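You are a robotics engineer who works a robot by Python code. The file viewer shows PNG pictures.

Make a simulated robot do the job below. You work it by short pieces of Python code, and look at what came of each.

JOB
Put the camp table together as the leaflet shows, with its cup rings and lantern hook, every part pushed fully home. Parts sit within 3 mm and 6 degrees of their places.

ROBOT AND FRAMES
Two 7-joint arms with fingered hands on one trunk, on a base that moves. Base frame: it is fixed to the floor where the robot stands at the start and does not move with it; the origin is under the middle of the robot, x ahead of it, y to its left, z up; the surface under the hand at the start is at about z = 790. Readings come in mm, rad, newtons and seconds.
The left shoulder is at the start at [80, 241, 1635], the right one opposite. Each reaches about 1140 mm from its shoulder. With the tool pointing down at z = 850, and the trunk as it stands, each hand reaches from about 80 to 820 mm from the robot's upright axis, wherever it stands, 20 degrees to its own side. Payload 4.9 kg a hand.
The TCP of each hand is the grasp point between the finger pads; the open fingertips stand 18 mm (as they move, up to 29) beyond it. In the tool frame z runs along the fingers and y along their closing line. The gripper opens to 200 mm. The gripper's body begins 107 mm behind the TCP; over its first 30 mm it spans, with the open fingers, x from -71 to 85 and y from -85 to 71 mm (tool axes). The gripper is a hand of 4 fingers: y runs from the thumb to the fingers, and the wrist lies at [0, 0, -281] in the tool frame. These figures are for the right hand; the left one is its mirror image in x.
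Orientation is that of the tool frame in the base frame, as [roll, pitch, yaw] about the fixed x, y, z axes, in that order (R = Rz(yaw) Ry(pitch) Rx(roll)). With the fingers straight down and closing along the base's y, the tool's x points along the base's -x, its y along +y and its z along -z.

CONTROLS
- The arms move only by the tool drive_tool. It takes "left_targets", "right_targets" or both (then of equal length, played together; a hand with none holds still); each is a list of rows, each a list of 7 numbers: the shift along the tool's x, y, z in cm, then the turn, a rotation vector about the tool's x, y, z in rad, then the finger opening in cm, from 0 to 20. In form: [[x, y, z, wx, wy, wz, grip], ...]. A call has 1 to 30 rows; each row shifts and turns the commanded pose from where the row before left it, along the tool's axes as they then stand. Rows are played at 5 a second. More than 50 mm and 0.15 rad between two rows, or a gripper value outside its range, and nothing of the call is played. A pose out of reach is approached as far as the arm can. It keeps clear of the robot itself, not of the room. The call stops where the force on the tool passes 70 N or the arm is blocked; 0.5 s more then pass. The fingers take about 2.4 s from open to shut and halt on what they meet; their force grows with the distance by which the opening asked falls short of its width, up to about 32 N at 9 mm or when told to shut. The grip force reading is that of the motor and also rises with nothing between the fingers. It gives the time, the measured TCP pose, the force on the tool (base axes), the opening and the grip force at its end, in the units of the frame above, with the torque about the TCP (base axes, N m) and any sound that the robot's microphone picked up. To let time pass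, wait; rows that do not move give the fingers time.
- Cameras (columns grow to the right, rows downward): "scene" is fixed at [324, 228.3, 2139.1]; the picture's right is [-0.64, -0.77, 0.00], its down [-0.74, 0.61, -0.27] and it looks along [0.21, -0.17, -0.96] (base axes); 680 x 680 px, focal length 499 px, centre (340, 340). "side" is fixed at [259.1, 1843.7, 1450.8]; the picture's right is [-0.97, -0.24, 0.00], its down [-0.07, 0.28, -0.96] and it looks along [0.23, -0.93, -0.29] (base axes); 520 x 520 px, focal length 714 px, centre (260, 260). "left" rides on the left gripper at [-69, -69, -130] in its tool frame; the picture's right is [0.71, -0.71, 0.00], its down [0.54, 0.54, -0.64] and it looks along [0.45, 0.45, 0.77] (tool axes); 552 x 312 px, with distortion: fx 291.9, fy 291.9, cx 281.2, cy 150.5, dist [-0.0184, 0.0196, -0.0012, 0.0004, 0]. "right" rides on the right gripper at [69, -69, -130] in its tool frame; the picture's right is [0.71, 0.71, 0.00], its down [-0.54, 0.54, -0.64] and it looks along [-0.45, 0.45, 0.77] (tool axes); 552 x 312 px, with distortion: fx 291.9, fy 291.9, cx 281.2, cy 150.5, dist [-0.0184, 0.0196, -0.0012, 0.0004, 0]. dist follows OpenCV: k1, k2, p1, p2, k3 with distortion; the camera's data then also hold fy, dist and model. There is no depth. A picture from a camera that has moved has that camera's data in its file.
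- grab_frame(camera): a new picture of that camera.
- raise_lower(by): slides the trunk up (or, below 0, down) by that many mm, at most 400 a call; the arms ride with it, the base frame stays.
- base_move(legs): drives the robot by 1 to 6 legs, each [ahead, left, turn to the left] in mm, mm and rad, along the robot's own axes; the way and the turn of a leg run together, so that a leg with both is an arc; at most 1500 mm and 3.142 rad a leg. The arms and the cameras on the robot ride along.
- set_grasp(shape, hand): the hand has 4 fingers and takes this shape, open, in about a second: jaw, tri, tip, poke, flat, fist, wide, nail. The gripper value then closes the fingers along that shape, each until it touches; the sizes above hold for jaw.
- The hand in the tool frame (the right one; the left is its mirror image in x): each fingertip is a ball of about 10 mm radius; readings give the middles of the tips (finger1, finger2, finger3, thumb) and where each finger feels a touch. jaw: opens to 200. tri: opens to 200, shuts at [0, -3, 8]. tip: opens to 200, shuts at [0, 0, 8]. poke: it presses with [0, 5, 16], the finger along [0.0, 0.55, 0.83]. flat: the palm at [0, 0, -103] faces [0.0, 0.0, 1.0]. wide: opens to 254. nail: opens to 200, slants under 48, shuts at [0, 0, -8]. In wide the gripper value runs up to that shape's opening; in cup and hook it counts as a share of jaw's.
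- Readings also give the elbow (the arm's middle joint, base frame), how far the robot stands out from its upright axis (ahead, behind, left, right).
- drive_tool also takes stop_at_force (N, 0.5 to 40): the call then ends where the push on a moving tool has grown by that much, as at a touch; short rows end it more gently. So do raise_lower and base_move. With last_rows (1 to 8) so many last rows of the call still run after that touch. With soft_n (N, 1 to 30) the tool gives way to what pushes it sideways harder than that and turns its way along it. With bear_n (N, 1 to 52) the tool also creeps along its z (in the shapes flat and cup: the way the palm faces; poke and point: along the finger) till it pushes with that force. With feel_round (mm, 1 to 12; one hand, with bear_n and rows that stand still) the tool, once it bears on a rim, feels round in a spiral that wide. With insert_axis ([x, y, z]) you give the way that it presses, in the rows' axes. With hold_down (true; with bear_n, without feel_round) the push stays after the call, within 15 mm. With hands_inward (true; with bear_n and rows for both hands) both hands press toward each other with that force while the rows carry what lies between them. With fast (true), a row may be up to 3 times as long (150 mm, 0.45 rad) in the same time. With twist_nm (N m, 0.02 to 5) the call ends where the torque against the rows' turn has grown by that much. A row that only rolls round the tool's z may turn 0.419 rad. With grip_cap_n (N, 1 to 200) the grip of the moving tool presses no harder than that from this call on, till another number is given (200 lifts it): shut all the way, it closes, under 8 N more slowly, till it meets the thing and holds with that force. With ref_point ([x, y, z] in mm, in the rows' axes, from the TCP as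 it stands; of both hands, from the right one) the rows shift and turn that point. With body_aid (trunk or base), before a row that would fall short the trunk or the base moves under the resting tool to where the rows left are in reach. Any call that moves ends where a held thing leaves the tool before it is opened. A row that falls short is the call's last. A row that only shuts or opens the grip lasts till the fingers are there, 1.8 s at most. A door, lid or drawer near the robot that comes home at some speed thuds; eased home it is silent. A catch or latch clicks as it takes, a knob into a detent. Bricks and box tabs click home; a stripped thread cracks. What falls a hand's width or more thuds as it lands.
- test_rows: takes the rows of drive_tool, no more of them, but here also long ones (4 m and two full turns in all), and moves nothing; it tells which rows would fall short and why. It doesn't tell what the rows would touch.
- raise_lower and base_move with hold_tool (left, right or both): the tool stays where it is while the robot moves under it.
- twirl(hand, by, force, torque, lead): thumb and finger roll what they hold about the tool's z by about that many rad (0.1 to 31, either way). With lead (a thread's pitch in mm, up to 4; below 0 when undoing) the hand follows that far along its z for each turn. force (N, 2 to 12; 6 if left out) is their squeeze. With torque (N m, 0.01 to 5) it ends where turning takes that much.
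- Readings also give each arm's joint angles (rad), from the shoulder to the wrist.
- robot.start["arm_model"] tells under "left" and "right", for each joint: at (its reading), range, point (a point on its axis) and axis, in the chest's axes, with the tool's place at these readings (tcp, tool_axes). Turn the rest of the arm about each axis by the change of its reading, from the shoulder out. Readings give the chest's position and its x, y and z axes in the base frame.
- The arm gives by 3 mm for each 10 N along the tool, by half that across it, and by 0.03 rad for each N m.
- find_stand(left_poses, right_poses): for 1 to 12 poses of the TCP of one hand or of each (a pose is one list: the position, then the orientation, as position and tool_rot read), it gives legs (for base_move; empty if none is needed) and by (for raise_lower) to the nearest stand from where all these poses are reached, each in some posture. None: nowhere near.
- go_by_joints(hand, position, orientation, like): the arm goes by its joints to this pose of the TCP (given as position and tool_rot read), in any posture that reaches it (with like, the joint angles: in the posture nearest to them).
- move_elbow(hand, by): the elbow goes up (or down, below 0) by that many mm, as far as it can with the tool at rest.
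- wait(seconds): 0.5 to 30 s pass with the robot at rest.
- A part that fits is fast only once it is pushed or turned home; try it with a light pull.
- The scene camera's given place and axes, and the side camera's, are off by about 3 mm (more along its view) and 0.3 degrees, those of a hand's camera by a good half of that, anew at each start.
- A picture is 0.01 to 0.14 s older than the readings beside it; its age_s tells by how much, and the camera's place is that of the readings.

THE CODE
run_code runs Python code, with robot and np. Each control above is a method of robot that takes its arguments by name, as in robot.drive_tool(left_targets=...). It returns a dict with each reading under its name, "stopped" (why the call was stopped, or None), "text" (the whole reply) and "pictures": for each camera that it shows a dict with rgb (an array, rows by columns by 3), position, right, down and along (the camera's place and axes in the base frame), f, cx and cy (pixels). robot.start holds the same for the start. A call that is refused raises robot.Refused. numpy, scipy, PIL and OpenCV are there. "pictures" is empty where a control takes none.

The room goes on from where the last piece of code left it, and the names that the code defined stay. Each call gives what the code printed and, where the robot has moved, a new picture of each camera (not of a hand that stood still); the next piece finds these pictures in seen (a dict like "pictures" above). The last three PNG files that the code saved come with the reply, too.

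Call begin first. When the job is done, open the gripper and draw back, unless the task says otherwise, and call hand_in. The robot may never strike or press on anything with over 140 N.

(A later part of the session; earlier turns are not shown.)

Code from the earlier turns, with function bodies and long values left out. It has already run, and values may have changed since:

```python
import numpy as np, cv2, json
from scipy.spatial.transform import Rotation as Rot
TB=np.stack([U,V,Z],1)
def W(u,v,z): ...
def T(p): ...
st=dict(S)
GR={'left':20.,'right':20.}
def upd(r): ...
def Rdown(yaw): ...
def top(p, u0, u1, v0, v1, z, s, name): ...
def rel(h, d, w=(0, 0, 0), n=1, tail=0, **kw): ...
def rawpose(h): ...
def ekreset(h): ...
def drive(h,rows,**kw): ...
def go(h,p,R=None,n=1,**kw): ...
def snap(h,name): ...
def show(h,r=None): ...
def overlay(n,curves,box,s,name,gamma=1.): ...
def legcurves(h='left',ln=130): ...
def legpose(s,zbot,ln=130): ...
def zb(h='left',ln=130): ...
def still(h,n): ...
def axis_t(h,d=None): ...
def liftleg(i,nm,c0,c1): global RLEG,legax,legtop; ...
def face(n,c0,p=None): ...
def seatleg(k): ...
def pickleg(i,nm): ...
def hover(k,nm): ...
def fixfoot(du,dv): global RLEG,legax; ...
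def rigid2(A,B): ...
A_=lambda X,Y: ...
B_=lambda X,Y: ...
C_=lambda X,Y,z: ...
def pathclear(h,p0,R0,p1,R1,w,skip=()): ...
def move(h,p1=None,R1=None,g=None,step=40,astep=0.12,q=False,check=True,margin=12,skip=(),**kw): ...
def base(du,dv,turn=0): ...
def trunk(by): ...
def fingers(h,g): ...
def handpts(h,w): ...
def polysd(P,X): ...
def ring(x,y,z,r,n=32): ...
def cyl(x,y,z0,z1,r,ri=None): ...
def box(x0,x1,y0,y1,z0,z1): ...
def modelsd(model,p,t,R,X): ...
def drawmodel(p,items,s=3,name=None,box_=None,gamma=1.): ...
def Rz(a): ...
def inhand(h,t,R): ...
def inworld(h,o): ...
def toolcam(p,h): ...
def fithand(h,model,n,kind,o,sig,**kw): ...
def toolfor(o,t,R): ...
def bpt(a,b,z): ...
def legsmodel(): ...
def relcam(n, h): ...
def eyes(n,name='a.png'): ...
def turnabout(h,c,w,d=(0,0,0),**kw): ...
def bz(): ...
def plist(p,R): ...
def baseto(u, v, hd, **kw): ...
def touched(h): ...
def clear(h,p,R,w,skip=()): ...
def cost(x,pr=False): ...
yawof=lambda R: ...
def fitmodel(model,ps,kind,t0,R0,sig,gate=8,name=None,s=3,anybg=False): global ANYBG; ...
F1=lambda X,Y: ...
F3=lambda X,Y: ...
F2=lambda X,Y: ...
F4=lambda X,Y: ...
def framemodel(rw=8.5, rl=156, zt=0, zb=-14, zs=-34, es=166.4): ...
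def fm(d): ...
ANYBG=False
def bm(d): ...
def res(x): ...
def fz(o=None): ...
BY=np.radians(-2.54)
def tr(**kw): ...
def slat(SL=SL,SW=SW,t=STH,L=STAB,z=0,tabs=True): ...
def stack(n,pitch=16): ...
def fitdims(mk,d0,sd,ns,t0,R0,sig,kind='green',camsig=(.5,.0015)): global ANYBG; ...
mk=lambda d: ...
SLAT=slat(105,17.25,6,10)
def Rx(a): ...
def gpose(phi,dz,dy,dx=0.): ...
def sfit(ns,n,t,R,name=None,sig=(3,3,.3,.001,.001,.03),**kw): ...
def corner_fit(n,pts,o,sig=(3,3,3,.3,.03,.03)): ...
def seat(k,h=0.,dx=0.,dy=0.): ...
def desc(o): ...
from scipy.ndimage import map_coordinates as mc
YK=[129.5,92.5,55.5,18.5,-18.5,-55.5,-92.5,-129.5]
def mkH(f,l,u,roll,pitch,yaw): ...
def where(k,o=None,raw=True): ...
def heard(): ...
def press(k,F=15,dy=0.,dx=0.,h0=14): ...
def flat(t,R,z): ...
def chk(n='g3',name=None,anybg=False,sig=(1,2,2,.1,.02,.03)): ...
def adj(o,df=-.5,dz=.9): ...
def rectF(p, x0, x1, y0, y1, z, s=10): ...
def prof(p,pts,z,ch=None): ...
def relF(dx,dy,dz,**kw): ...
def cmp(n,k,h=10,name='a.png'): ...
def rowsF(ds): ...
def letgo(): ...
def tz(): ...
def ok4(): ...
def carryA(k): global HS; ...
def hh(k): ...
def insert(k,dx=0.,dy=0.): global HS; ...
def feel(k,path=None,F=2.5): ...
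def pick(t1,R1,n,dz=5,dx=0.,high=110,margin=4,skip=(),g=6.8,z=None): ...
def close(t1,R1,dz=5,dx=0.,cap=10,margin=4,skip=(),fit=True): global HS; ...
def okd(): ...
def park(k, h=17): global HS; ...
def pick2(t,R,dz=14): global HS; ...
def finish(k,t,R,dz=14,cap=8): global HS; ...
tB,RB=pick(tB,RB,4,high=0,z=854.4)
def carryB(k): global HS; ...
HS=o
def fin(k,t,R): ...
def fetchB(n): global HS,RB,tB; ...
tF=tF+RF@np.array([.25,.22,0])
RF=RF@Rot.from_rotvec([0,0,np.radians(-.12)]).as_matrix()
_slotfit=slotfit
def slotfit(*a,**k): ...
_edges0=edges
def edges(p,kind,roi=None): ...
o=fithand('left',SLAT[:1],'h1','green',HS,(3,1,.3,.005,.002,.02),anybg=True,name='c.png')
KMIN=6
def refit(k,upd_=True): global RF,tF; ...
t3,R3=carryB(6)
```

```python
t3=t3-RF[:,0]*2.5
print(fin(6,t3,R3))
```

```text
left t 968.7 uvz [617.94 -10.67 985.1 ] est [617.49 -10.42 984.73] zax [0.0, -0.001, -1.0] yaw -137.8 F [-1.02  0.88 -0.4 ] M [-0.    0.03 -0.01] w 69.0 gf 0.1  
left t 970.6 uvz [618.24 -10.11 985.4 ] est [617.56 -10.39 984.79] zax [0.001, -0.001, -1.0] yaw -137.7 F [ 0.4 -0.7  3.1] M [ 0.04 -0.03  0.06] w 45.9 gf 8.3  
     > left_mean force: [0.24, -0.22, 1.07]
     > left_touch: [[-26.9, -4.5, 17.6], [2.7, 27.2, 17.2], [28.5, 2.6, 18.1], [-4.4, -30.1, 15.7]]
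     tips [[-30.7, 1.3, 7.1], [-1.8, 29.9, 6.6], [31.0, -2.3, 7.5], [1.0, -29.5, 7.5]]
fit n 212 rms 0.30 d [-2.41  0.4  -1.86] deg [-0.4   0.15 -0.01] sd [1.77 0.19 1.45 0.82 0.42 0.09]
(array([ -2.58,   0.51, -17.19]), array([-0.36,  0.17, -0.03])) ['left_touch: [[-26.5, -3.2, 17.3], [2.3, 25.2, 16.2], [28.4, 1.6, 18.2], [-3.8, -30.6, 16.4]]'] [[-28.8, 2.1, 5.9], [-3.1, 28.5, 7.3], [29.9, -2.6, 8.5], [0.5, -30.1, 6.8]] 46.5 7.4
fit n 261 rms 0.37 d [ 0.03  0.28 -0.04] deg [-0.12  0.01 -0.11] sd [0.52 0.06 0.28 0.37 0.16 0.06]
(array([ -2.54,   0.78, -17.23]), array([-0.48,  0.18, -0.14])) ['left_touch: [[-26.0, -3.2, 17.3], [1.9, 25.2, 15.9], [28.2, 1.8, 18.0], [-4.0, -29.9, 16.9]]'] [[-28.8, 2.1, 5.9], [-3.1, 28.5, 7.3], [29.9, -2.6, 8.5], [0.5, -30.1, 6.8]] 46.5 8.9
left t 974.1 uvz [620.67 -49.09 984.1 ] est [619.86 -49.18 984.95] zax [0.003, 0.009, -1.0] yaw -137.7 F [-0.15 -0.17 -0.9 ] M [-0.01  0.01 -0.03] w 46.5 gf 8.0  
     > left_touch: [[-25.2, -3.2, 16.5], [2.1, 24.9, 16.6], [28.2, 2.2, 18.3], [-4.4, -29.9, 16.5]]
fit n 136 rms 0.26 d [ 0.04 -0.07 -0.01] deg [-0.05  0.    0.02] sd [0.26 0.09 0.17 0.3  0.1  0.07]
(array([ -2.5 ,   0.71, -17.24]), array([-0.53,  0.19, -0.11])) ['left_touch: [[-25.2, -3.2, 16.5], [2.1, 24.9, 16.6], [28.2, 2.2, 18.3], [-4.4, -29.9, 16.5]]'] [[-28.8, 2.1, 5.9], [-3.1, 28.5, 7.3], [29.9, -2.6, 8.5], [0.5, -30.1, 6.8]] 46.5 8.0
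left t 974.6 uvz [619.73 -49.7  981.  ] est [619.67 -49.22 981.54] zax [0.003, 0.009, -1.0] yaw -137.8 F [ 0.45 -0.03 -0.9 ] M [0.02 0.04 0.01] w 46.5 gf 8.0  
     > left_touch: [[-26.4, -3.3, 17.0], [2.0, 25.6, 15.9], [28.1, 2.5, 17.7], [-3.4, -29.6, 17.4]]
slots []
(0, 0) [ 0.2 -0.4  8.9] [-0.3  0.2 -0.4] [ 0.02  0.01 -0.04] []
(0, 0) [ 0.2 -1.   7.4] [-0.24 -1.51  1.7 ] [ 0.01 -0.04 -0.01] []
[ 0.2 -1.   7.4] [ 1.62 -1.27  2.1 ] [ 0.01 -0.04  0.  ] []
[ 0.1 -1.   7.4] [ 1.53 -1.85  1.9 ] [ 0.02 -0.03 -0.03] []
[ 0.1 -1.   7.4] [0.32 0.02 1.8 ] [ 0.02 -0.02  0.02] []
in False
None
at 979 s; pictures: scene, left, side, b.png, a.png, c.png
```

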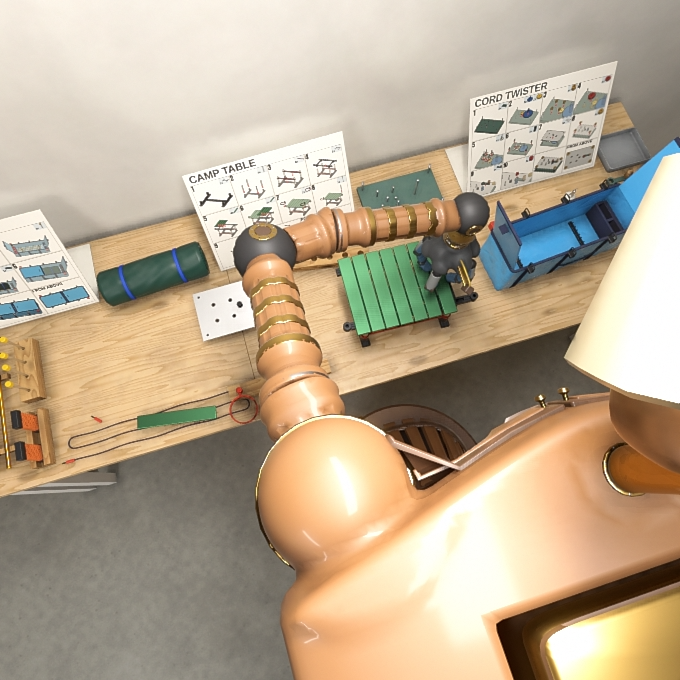

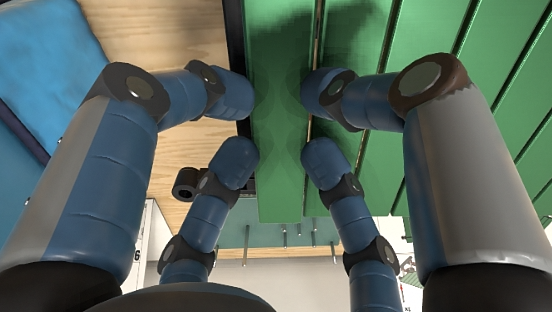

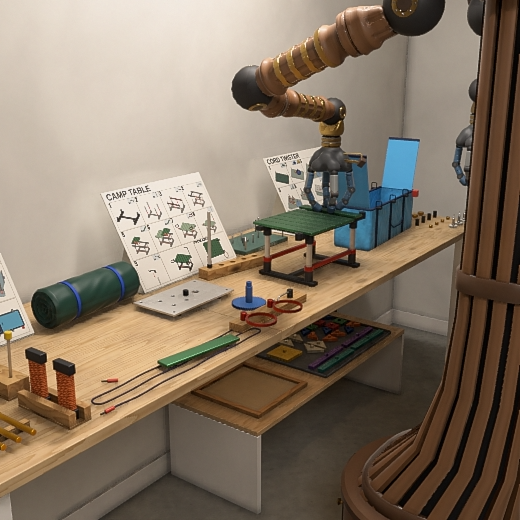

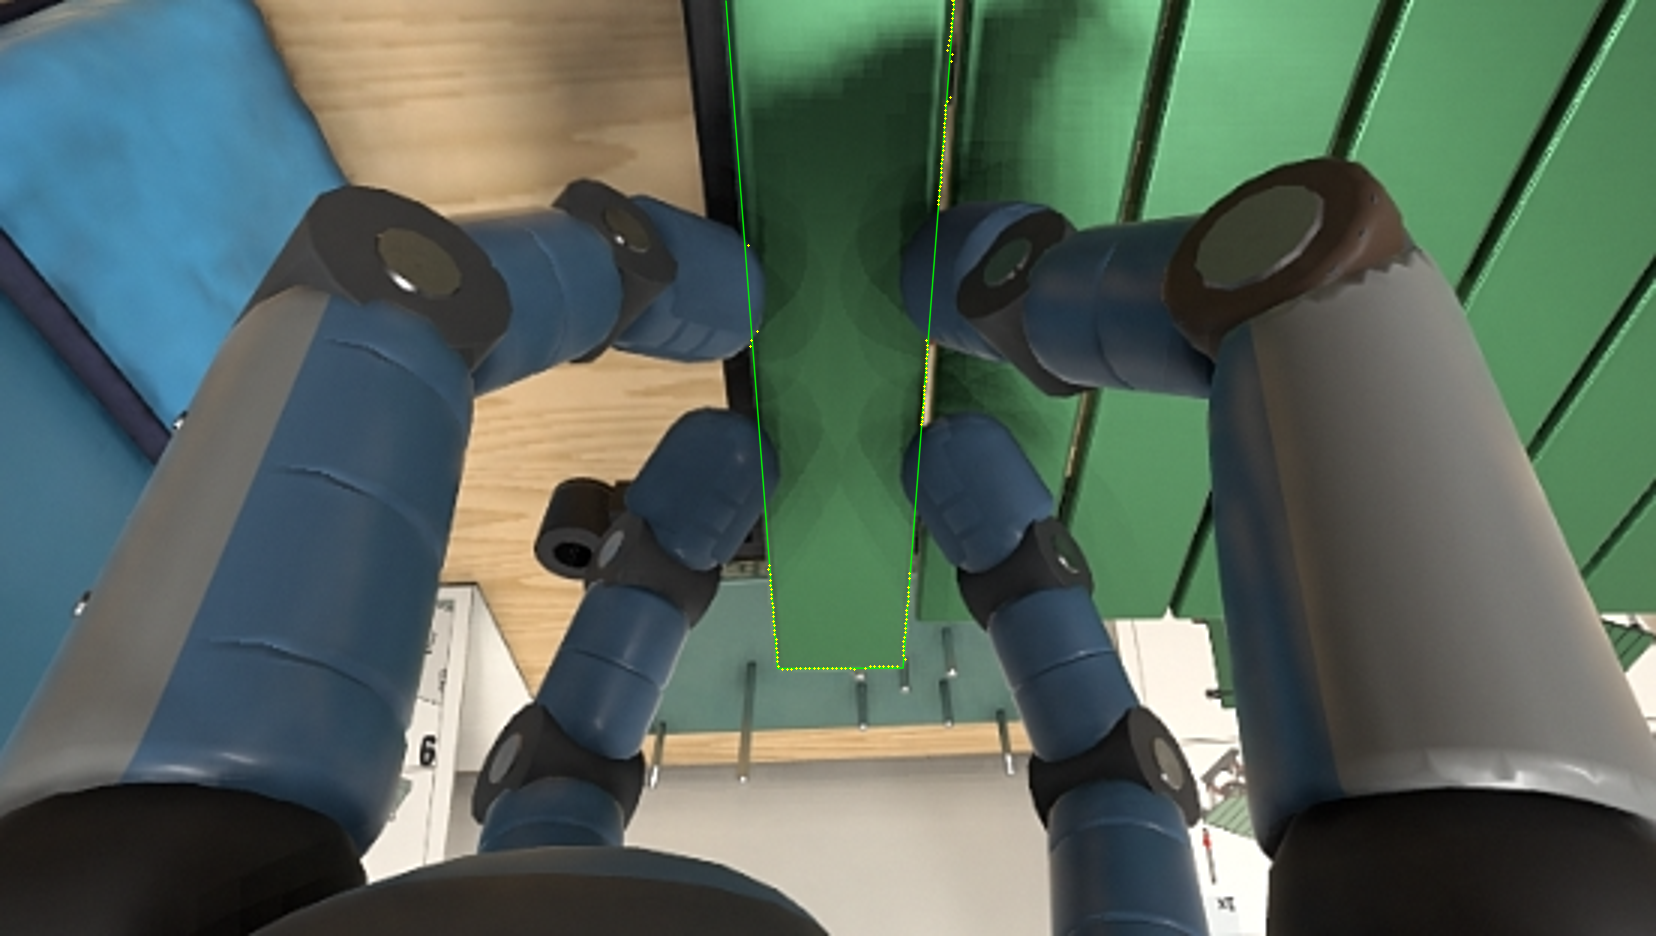

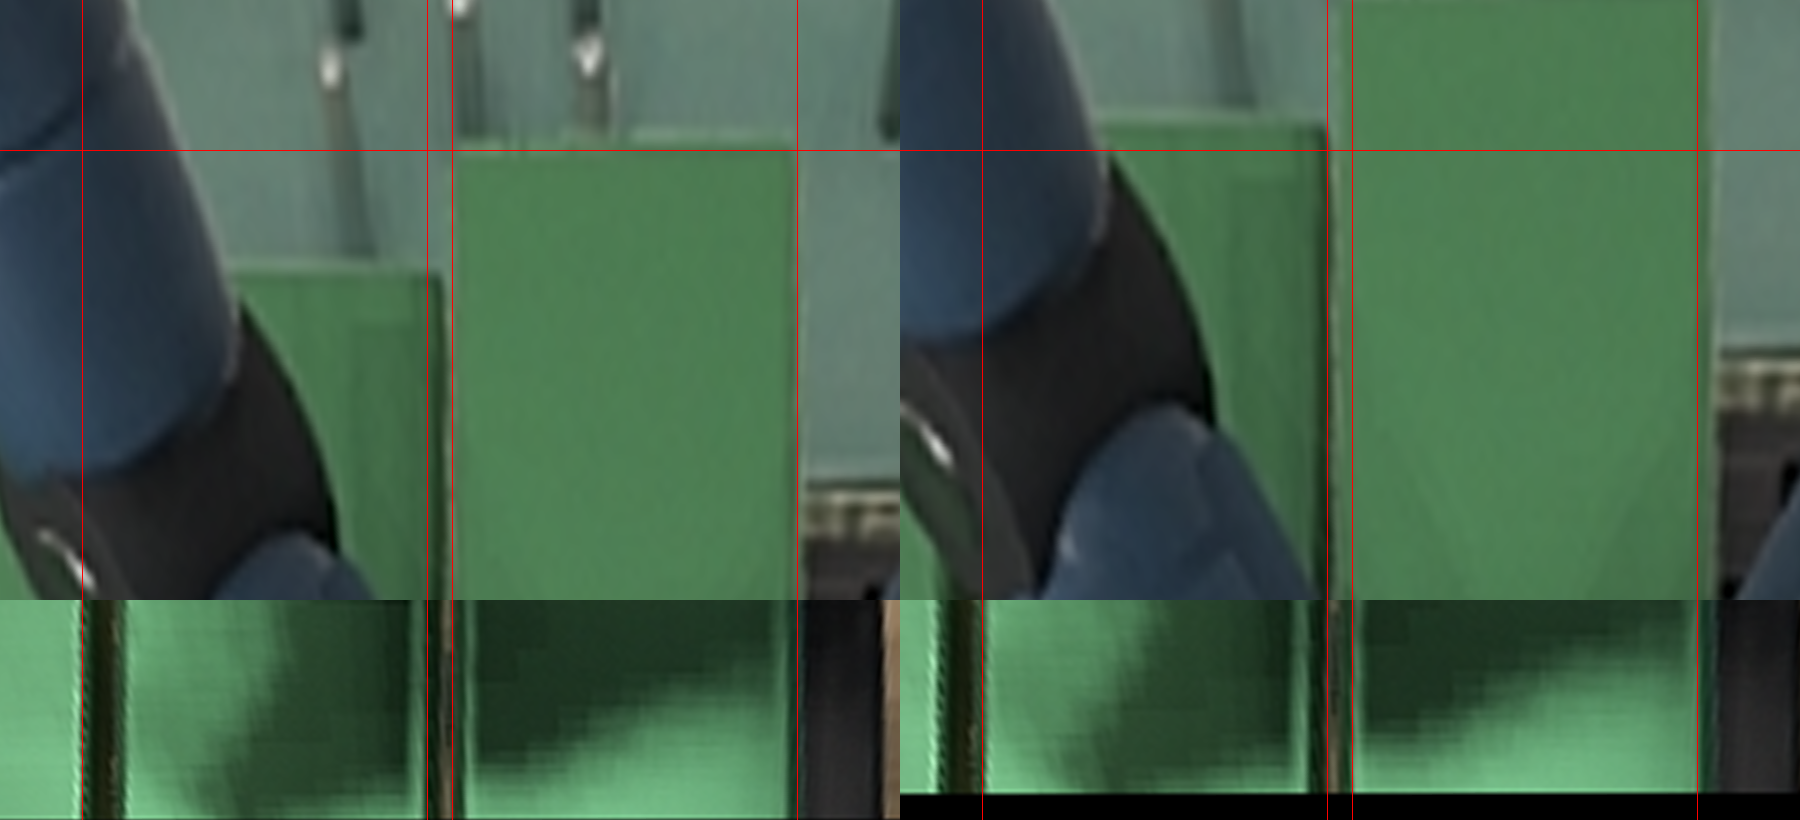

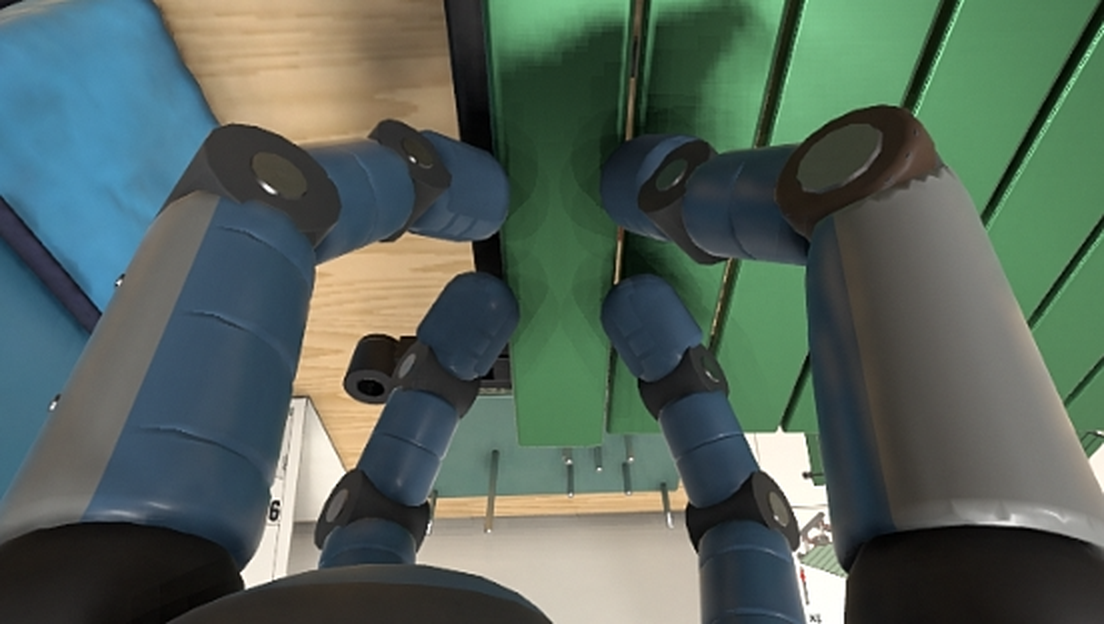

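```python
def meanF():
    l=[l for l in st['text'].split('\n') if l.startswith('left_mean force')]
    return RF.T@(np.array(eval(l[0].split(':')[1])) if l else st['left_ft_force'])
def sink(k,n=8,F=2.5,zend=974.6):
    for i in range(n):
        drive('left',still('left',3),bear_n=F);f=meanF();z=rawpose('left')[0][2];print('z %.1f'%z,np.round(f,2),T(st['left_torque']),heard(),tz())
        if z<zend: return True
        d=np.clip(f[:2]*.45,-.8,.8)
        drive('left',rowsF([(*(d/2),0)]*2),bear_n=F)
    return False
ok=sink(6);print(ok)
snap('left','h5');cmp('h5',6,rawpose('left')[0][2]-953.8-15)
```

```text
z 977.5 [ 0.5  -0.63  1.91] [-0.01 -0.01 -0.01] [] [18.0, 17.1, 17.8, 17.4]
z 977.5 [ 0.3  -0.14  2.69] [ 0.04  0.01 -0.01] [] [16.4, 15.6, 17.9, 17.0]
z 977.5 [-0.45 -0.08  1.75] [ 0.04 -0.03 -0.01] [] [16.5, 16.5, 18.3, 16.9]
z 977.5 [-0.69 -0.72  2.49] [-0.01 -0.    0.  ] [] [17.5, 15.8, 18.3, 17.6]
z 977.5 [0.89 0.08 2.67] [ 0.04 -0.03 -0.06] [] [16.4, 15.9, 17.3, 17.5]
z 977.5 [0.09 0.3  2.73] [0.01 0.02 0.02] [] [17.4, 16.2, 17.6, 17.5]
z 977.5 [-0.41  0.16  2.11] [ 0.02 -0.    0.  ] [] [16.8, 16.4, 17.7, 17.7]
z 977.5 [-0.14 -0.27  2.34] [ 0.02 -0.03  0.02] [] [16.2, 15.5, 17.5, 17.2]
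False
at 990 s; pictures: scene, side, a.png
```

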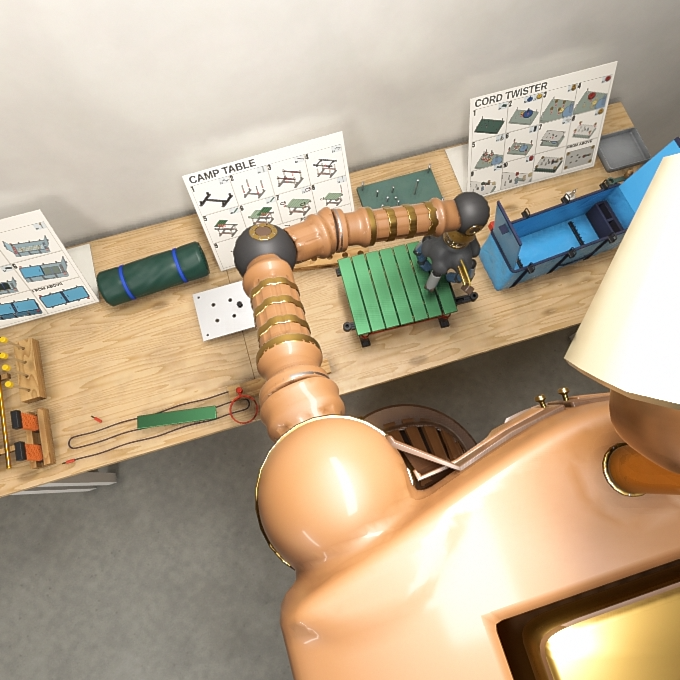

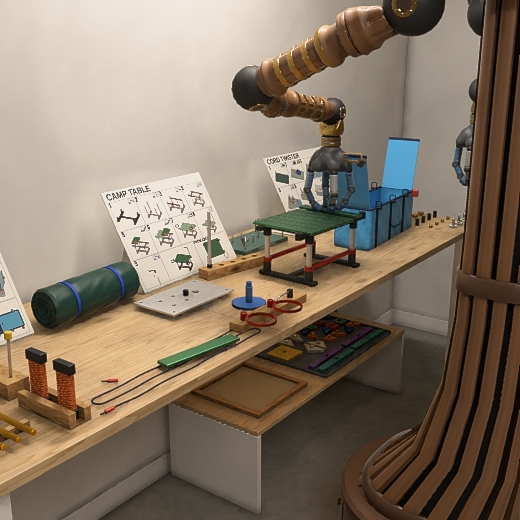

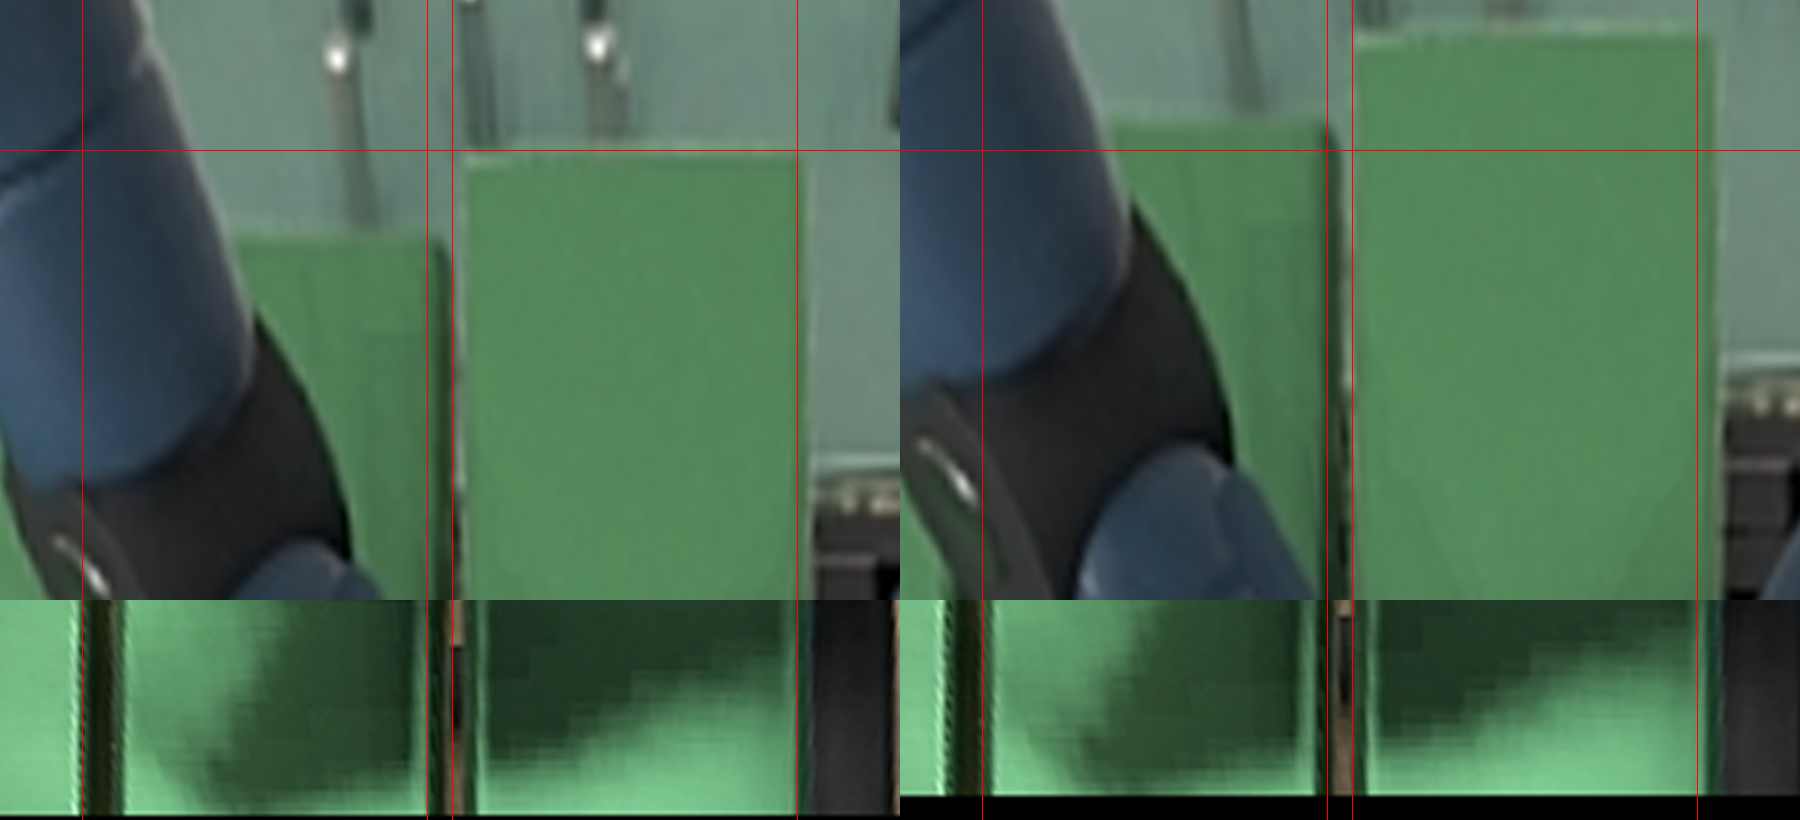

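```python
for i in range(7):
    drive('left',rowsF([(.35,0,0)]*2+[(0,0,0)]*2),bear_n=2.5);f=meanF();z=rawpose('left')[0][2];print('z %.1f'%z,np.round(f,2),T(st['left_torque']),heard(),where(6,adj(HS))[0])
    if z<976 or f[0]<-3: break
snap('left','h5');cmp('h5',6,rawpose('left')[0][2]-953.8-15)
```

```text
z 977.5 [-0.39 -0.01  2.13] [ 0.04 -0.04  0.  ] [] [ 0.7 -1.1  7.4]
z 977.5 [-0.05 -0.03  2.25] [0.02 0.01 0.01] [] [ 0.7 -1.1  7.4]
z 977.4 [ 0.43 -0.04  0.24] [ 0.07  0.01 -0.05] [] [ 2.5 -0.9  7.3]
z 977.2 [0.17 0.49 1.91] [ 0.03  0.   -0.06] [] [ 2.6 -0.9  7.1]
z 974.1 [0.09 0.72 0.73] [ 0.07 -0.01 -0.06] [] [2.1 1.  4. ]
at 995 s; pictures: scene, left, side, a.png
```

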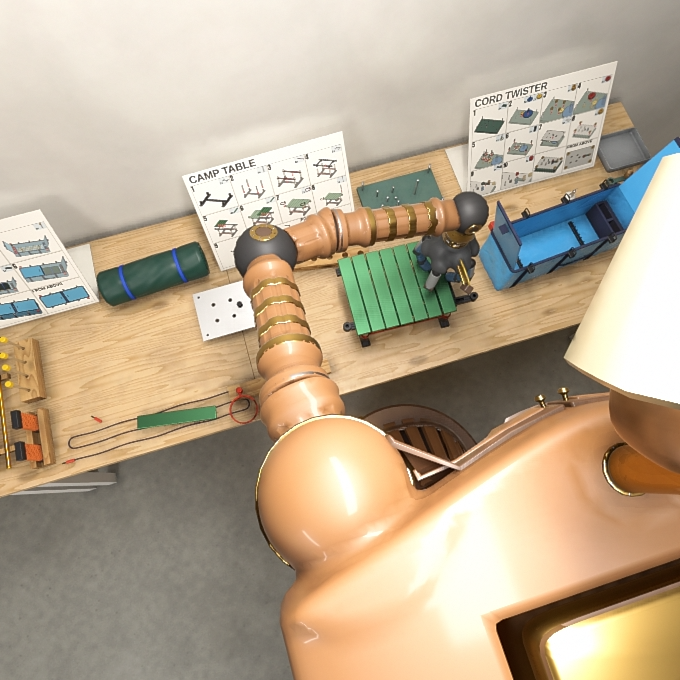

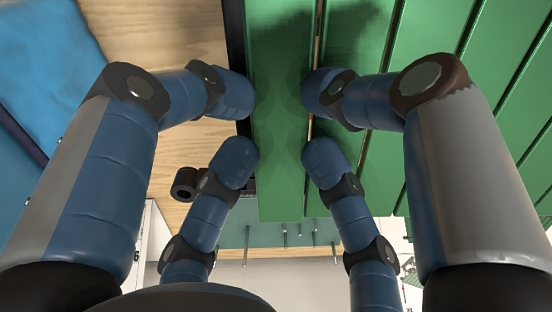

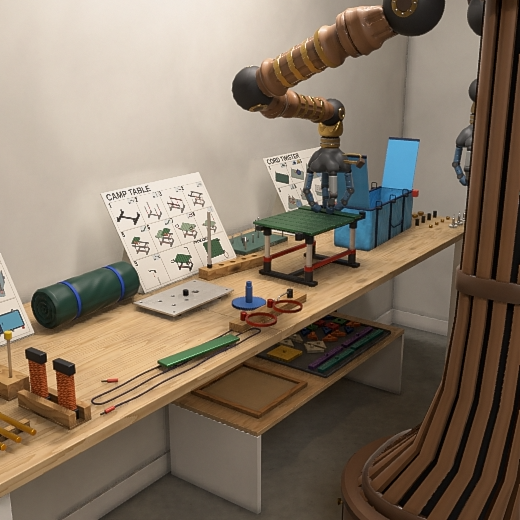

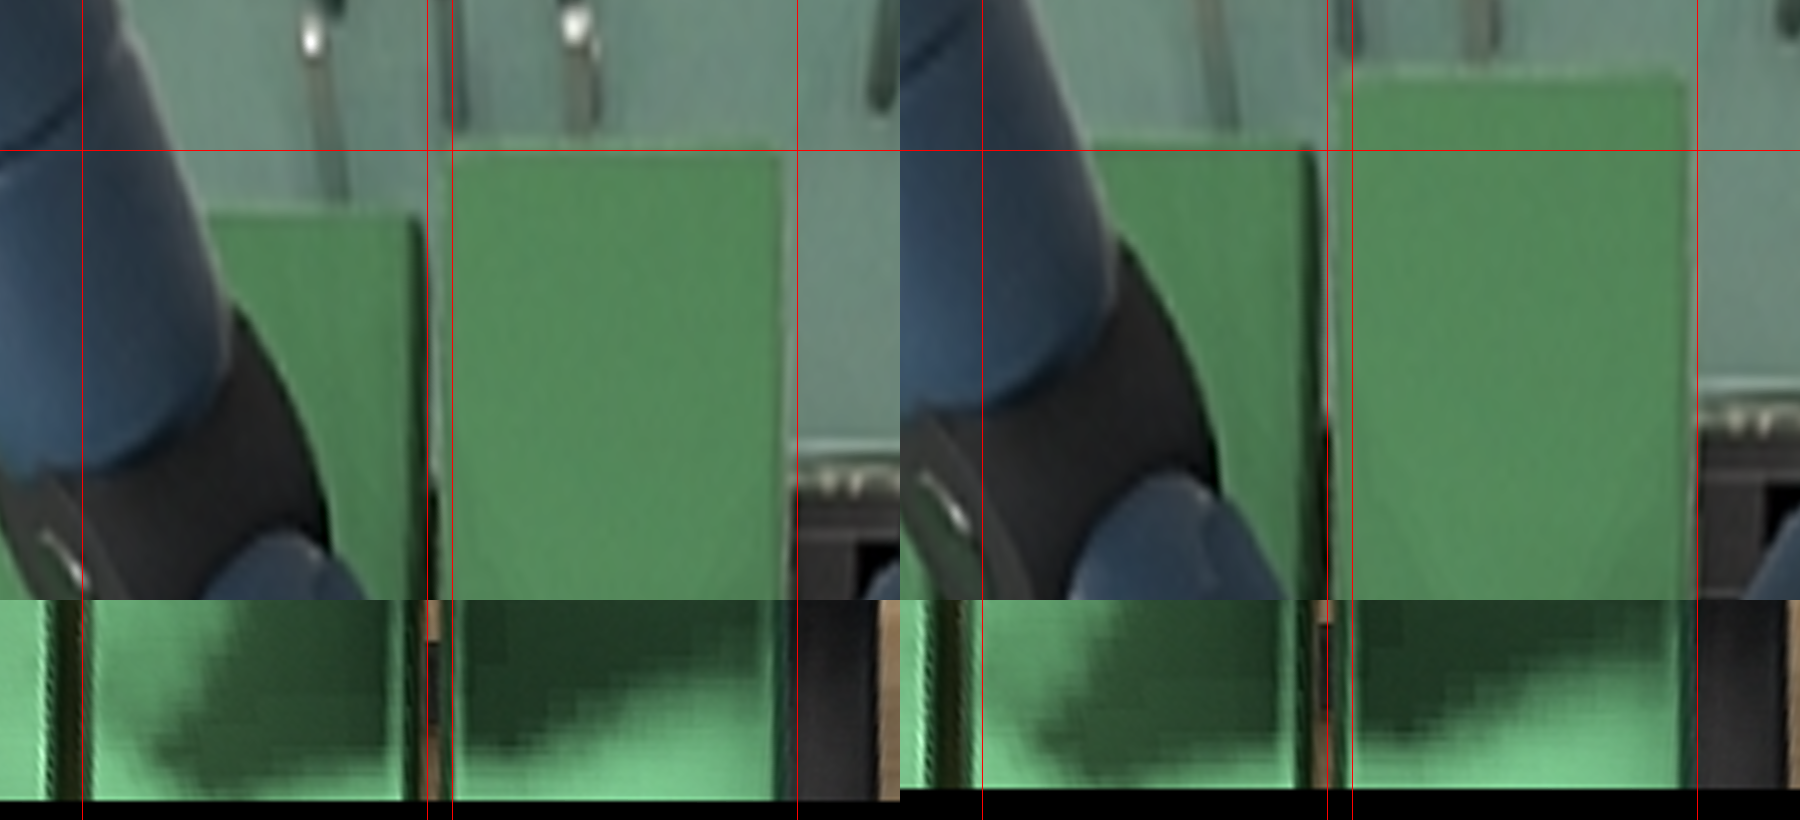

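```python
drive('left',still('left',3),bear_n=2.5);print(rawpose('left')[0][2])
letgo();print(press(6));rel('left',(0,0,30),n=2);ekreset('left')
KMIN=7
try: refit(7)
except RuntimeError as e: print(e)
move('left',W(610,250,1030),q=True,g=6.8)
move('left',W(540,560,1000),Rdown(np.radians(-80)),q=True)
tB,RB=pick(tB,RB,1,dz=14,high=90,z=806.3)
top(relcam('g0','left'),420,640,560,860,792,4,'b.png');
```

```text
974.4
[] ['left_touch: [-, -, [38.3, 2.9, 19.8], -]'] 61.7
left t 1002.9 uvz [618.21 -49.68 986.8 ] est [617.26 -48.66 987.45] zax [0.001, 0.001, -1.0] yaw -137.6 F [ 0.68 -0.58 -0.5 ] M [-0.   -0.02 -0.01] w 3.9 gf 0.1  
press 6 touch 0.8 end 0.3 ['heard: snap'] [] [-1.2  0.8 14.9] [[-12.8, 0.1, 7.9], [0.3, 12.6, 8.4], [12.7, 0.4, 7.5], [-0.3, -11.9, 8.7]]
['heard: snap']
left t 1007.9 uvz [ 569.88  -68.91 1025.7 ] est [ 570.37  -68.47 1024.85] zax [-0.004, 0.0, -1.0] yaw -137.3 F [-0.53 -0.55  0.8 ] M [-0.01  0.03  0.  ] w 67.8 gf 0.0  
[(75.0, 7.0, -0.6, 0.23), (-75.0, 7.0, 0.24, 0.15)]
left t 1009.3 uvz [ 606.16  -72.71 1009.2 ] est [ 605.68  -72.66 1008.91] zax [-0.001, -0.001, -1.0] yaw -137.6 F [0.12 0.48 0.4 ] M [ 0.    0.   -0.03] w 129.3 gf 0.1  
[(75.0, 7.0, 0.59, 0.52)]
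left t 1010.2 uvz [ 572.55  -62.59 1013.4 ] est [ 571.33  -62.78 1013.71] zax [-0.0, -0.001, -1.0] yaw -137.6 F [-0.03 -0.45 -0.1 ] M [0.04 0.03 0.03] w 129.3 gf 0.0  
[(75.0, 7.0, -0.86, 0.84), (-75.0, 7.0, 0.05, 0.15)]
frame shift [-0.36  0.35] 0.10591976537013024
[621.07  44.62 947.8 ] [ 0.    0.   -2.77]
left t 1017.6 uvz [487.23 707.17 873.8 ] est [487.96 707.28 874.79] zax [0.0, -0.0, -1.0] yaw -54.3 F [-0.02 -0.22 -0.6 ] M [-0.    0.01 -0.01] w 66.0 gf 0.1  
fit n 400 rms 0.49 d [ 1.83 -0.97 -0.  ] deg [0.   0.   0.11] sd [0.27 0.06 0.01 0.01 0.01 0.08]
slat [489.62 709.02 805.1 ] [ 0.    0.   80.75]
left t 1019.0 uvz [489.15 710.35 842.1 ] est [489.55 709.31 842.27] zax [0.0, 0.0, -1.0] yaw -54.3 F [ 0.35  0.47 -1.  ] M [ 0.01  0.   -0.02] w 66.0 gf 0.0  
fit n 378 rms 0.45 d [ 0.11 -0.16 -0.  ] deg [ 0.  0. -0.] sd [0.25 0.05 0.01 0.01 0.01 0.07]
slat [489.8 709.1 805.1] [ 0.    0.   80.75]
at 1019 s; pictures: scene, left, side, a.png, b.png
```

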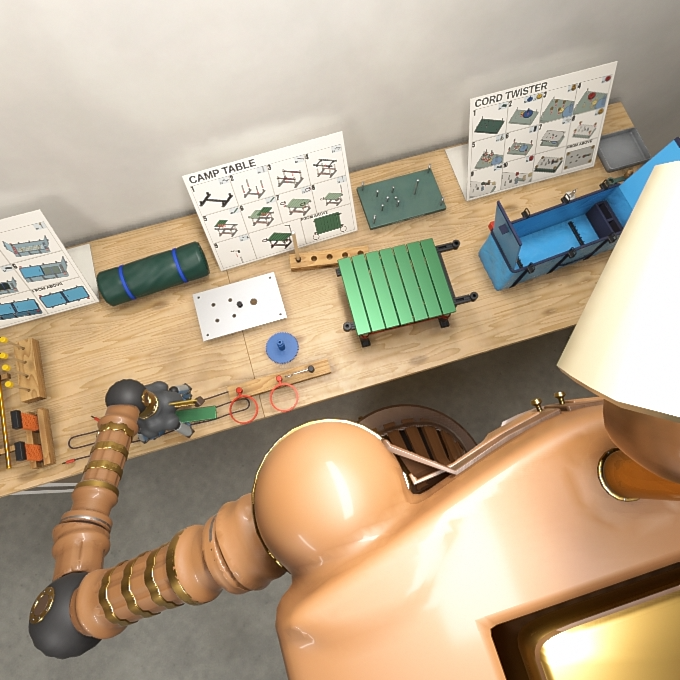

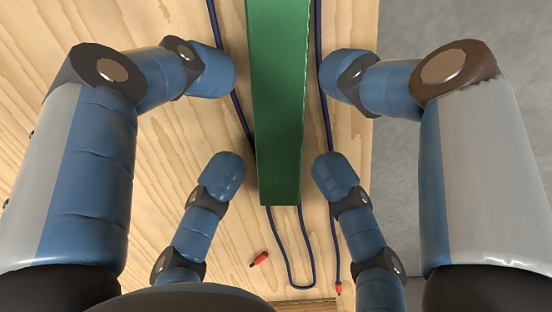

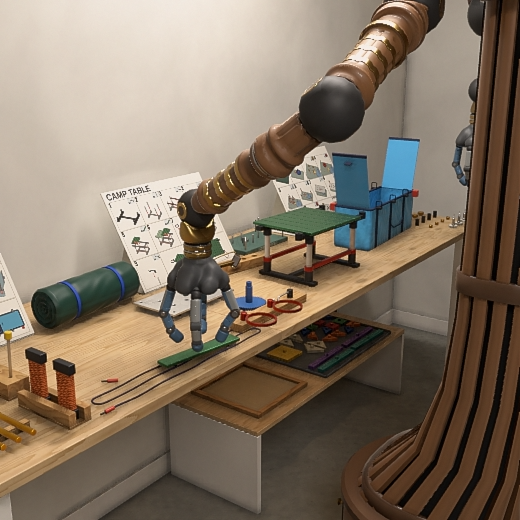

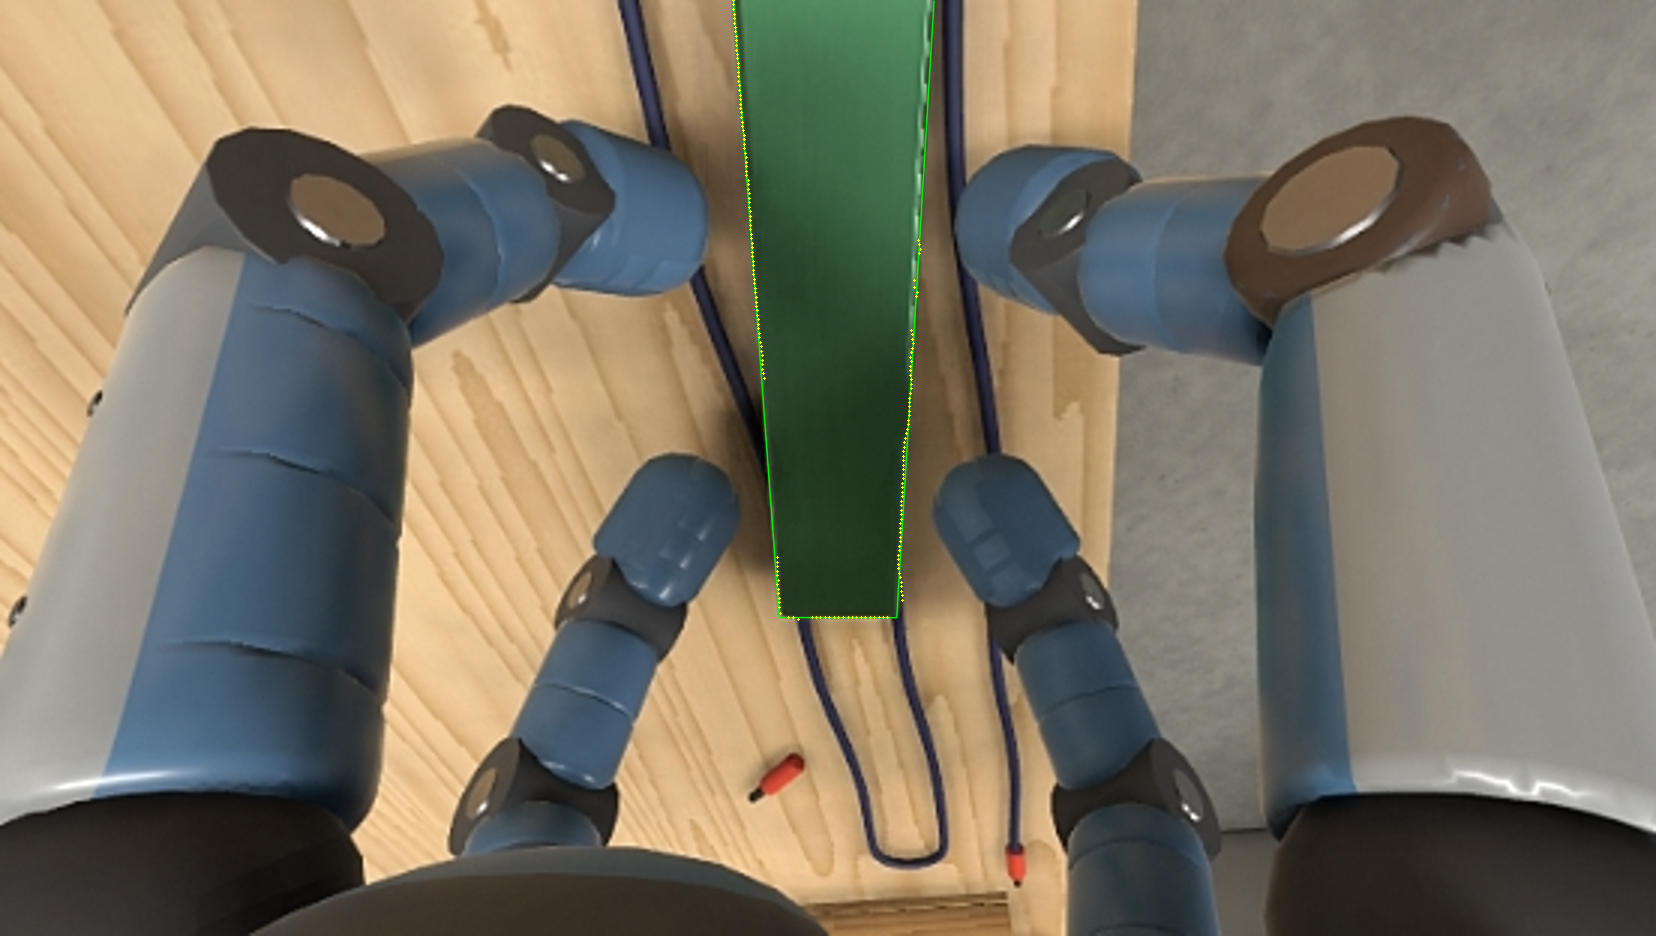

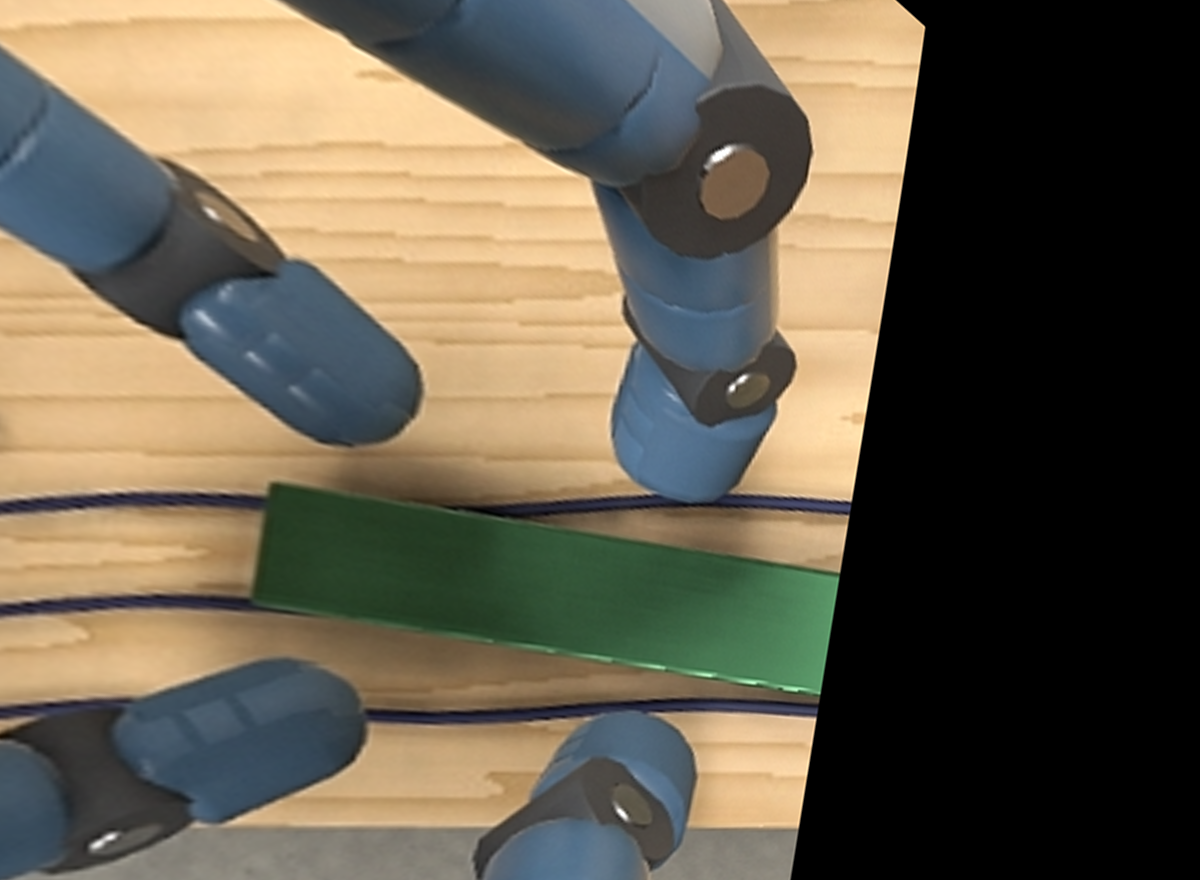

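```python
close(tB,RB,dz=13.6,cap=8,fit=False);ok4()
rel('left',(0,0,3),n=2);upd(robot.wait(seconds=1.5));ok4()
rel('left',(0,0,5),n=2);ok4()
rel('left',(100,-10,0),n=6);ok4()
r=rel('left',(0,0,-11),n=11,stop_at_force=2);show('left')
tB,RB=inworld('left',HS)
GR['left']=6.8;drive('left',still('left',4));ekreset('left')
rel('left',(0,0,30),n=2)
tB,RB=pick(tB,RB,1,high=0,z=806.4)
close(tB,RB)
rel('left',(0,0,4),n=2);upd(robot.wait(seconds=2));okd();HS=chk()
upd(robot.wait(seconds=2));okd();o=chk()
```

```text
left t 1020.9 uvz [489.04 709.33 820.  ] est [489.69 709.15 819.92] zax [0.0, 0.0, -1.0] yaw -54.3 F [0.51 0.32 0.  ] M [ 0.01 -0.02  0.02] w 66.0 gf 0.1  
left t 1022.5 uvz [488.97 708.98 821.3 ] est [489.64 709.14 820.03] zax [0.0, 0.0, -1.0] yaw -54.3 F [-0.12 -0.48  2.7 ] M [-0.05 -0.01 -0.05] w 43.2 gf 7.9  
     > left_mean force: [0.1, -0.16, 1.2]
     > left_touch: [[-29.6, -2.9, 18.3], [2.7, 28.0, 18.5], [27.8, 3.9, 18.1], [-3.8, -27.5, 16.3]]
     tips [[-30.4, 1.6, 8.7], [-1.4, 30.6, 6.8], [31.0, -1.6, 6.6], [-0.2, -29.5, 6.2]]
left t 1029.9 uvz [588.45 698.65 821.  ] est [588.45 698.65 821.  ] zax [0.0, 0.001, -1.0] yaw -54.3 F [-0.21  0.24 -0.2 ] M [ 0.01  0.01 -0.03] w 43.8 gf 8.0 STOP: stopped in row 11 (left hand): the force on the tool changed by as much as was asked; the commanded pose now lies on the row's line, as far along as the tool got
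     > left_touch: [[-27.6, -1.8, 18.5], [2.6, 26.5, 17.7], [27.0, 2.3, 16.7], [-4.0, -28.0, 17.3]]
left t 1033.3 uvz [588.24 698.89 867.3 ] est [588.43 698.7  866.71] zax [0.001, 0.0, -1.0] yaw -54.3 F [0.24 0.21 0.1 ] M [-0.01  0.01  0.02] w 67.6 gf 0.0  
fit n 423 rms 0.49 d [ 1.41 -0.54 -0.  ] deg [0.   0.   0.03] sd [0.25 0.05 0.01 0.01 0.01 0.07]
slat [589.32 699.92 805.2 ] [ 0.    0.   80.75]
left t 1034.0 uvz [588.79 700.42 834.  ] est [589.18 700.05 833.56] zax [-0.0, -0.001, -1.0] yaw -54.3 F [ 0.02 -0.32  0.2 ] M [-0.04  0.01  0.02] w 67.6 gf 0.1  
fit n 468 rms 0.42 d [ 1.    1.04 -0.  ] deg [0.   0.   0.13] sd [0.24 0.04 0.01 0.01 0.01 0.06]
slat [588.46 701.08 805.2 ] [ 0.    0.   80.88]
left t 1036.5 uvz [589.27 700.84 811.5 ] est [588.6  701.03 811.42] zax [-0.0, -0.0, -1.0] yaw -54.1 F [0.09 0.04 0.4 ] M [ 0.01  0.01 -0.01] w 67.6 gf 0.0  
left t 1038.2 uvz [589.36 700.87 811.4 ] est [588.6  701.03 811.42] zax [-0.0, -0.0, -1.0] yaw -54.1 F [-0.86 -0.79  0.3 ] M [-0.02 -0.02  0.01] w 49.8 gf 9.6  
     > left_mean force: [-0.04, -0.09, 0.31]
     > left_touch: [[-26.3, -0.6, 5.2], [1.1, 24.7, 5.6], [26.6, 1.1, 4.7], [-3.4, -28.3, 6.6]]
     tips [[-28.5, 2.1, 5.2], [-2.1, 28.4, 5.0], [29.8, -2.1, 5.0], [0.0, -31.1, 5.4]]
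fit n 318 rms 0.30 d [5.87 0.25 0.48] deg [-0.05  0.04  0.96] sd [1.33 0.07 0.37 0.92 0.34 0.05]
(array([ 5.89,  0.39, -5.73]), array([-0.07,  0.03,  0.89])) ['left_touch: [[-26.3, -0.6, 5.2], [1.1, 24.7, 5.6], [26.6, 1.1, 4.7], [-3.4, -28.3, 6.6]]'] [[-28.5, 2.1, 5.2], [-2.1, 28.4, 5.0], [29.8, -2.1, 5.0], [0.0, -31.1, 5.4]] 49.8 9.6
fit n 314 rms 0.27 d [-0.04 -1.09 -1.2 ] deg [0.24 0.92 0.04] sd [0.82 0.06 0.32 0.94 0.24 0.05]
(array([ 5.87, -0.7 , -6.94]), array([0.17, 0.95, 0.93])) ['left_touch: [[-27.7, -2.5, 6.1], [2.3, 26.3, 6.3], [27.3, 2.5, 5.8], [-3.9, -26.7, 5.7]]'] [[-31.4, 1.2, 6.6], [-0.6, 29.3, 5.7], [31.0, -2.0, 6.2], [0.0, -31.1, 5.4]] 50.6 10.3
fit n 320 rms 0.31 d [ 0.59 -0.85 -0.65] deg [ 1.1  -0.24  0.06] sd [1.07 0.06 0.37 0.93 0.3  0.05]
(array([ 6.46, -1.54, -7.59]), array([1.27, 0.7 , 0.98])) ['left_touch: [[-29.2, -2.1, 6.7], [0.5, 27.3, 6.2], [27.2, 3.2, 5.2], [-5.1, -26.7, 6.1]]'] [[-32.4, 1.1, 6.4], [-0.8, 30.3, 6.6], [31.0, -1.2, 6.3], [0.0, -31.1, 5.4]] 51.5 10.0
at 1043 s; pictures: scene, left, side, a.png, b.png
```

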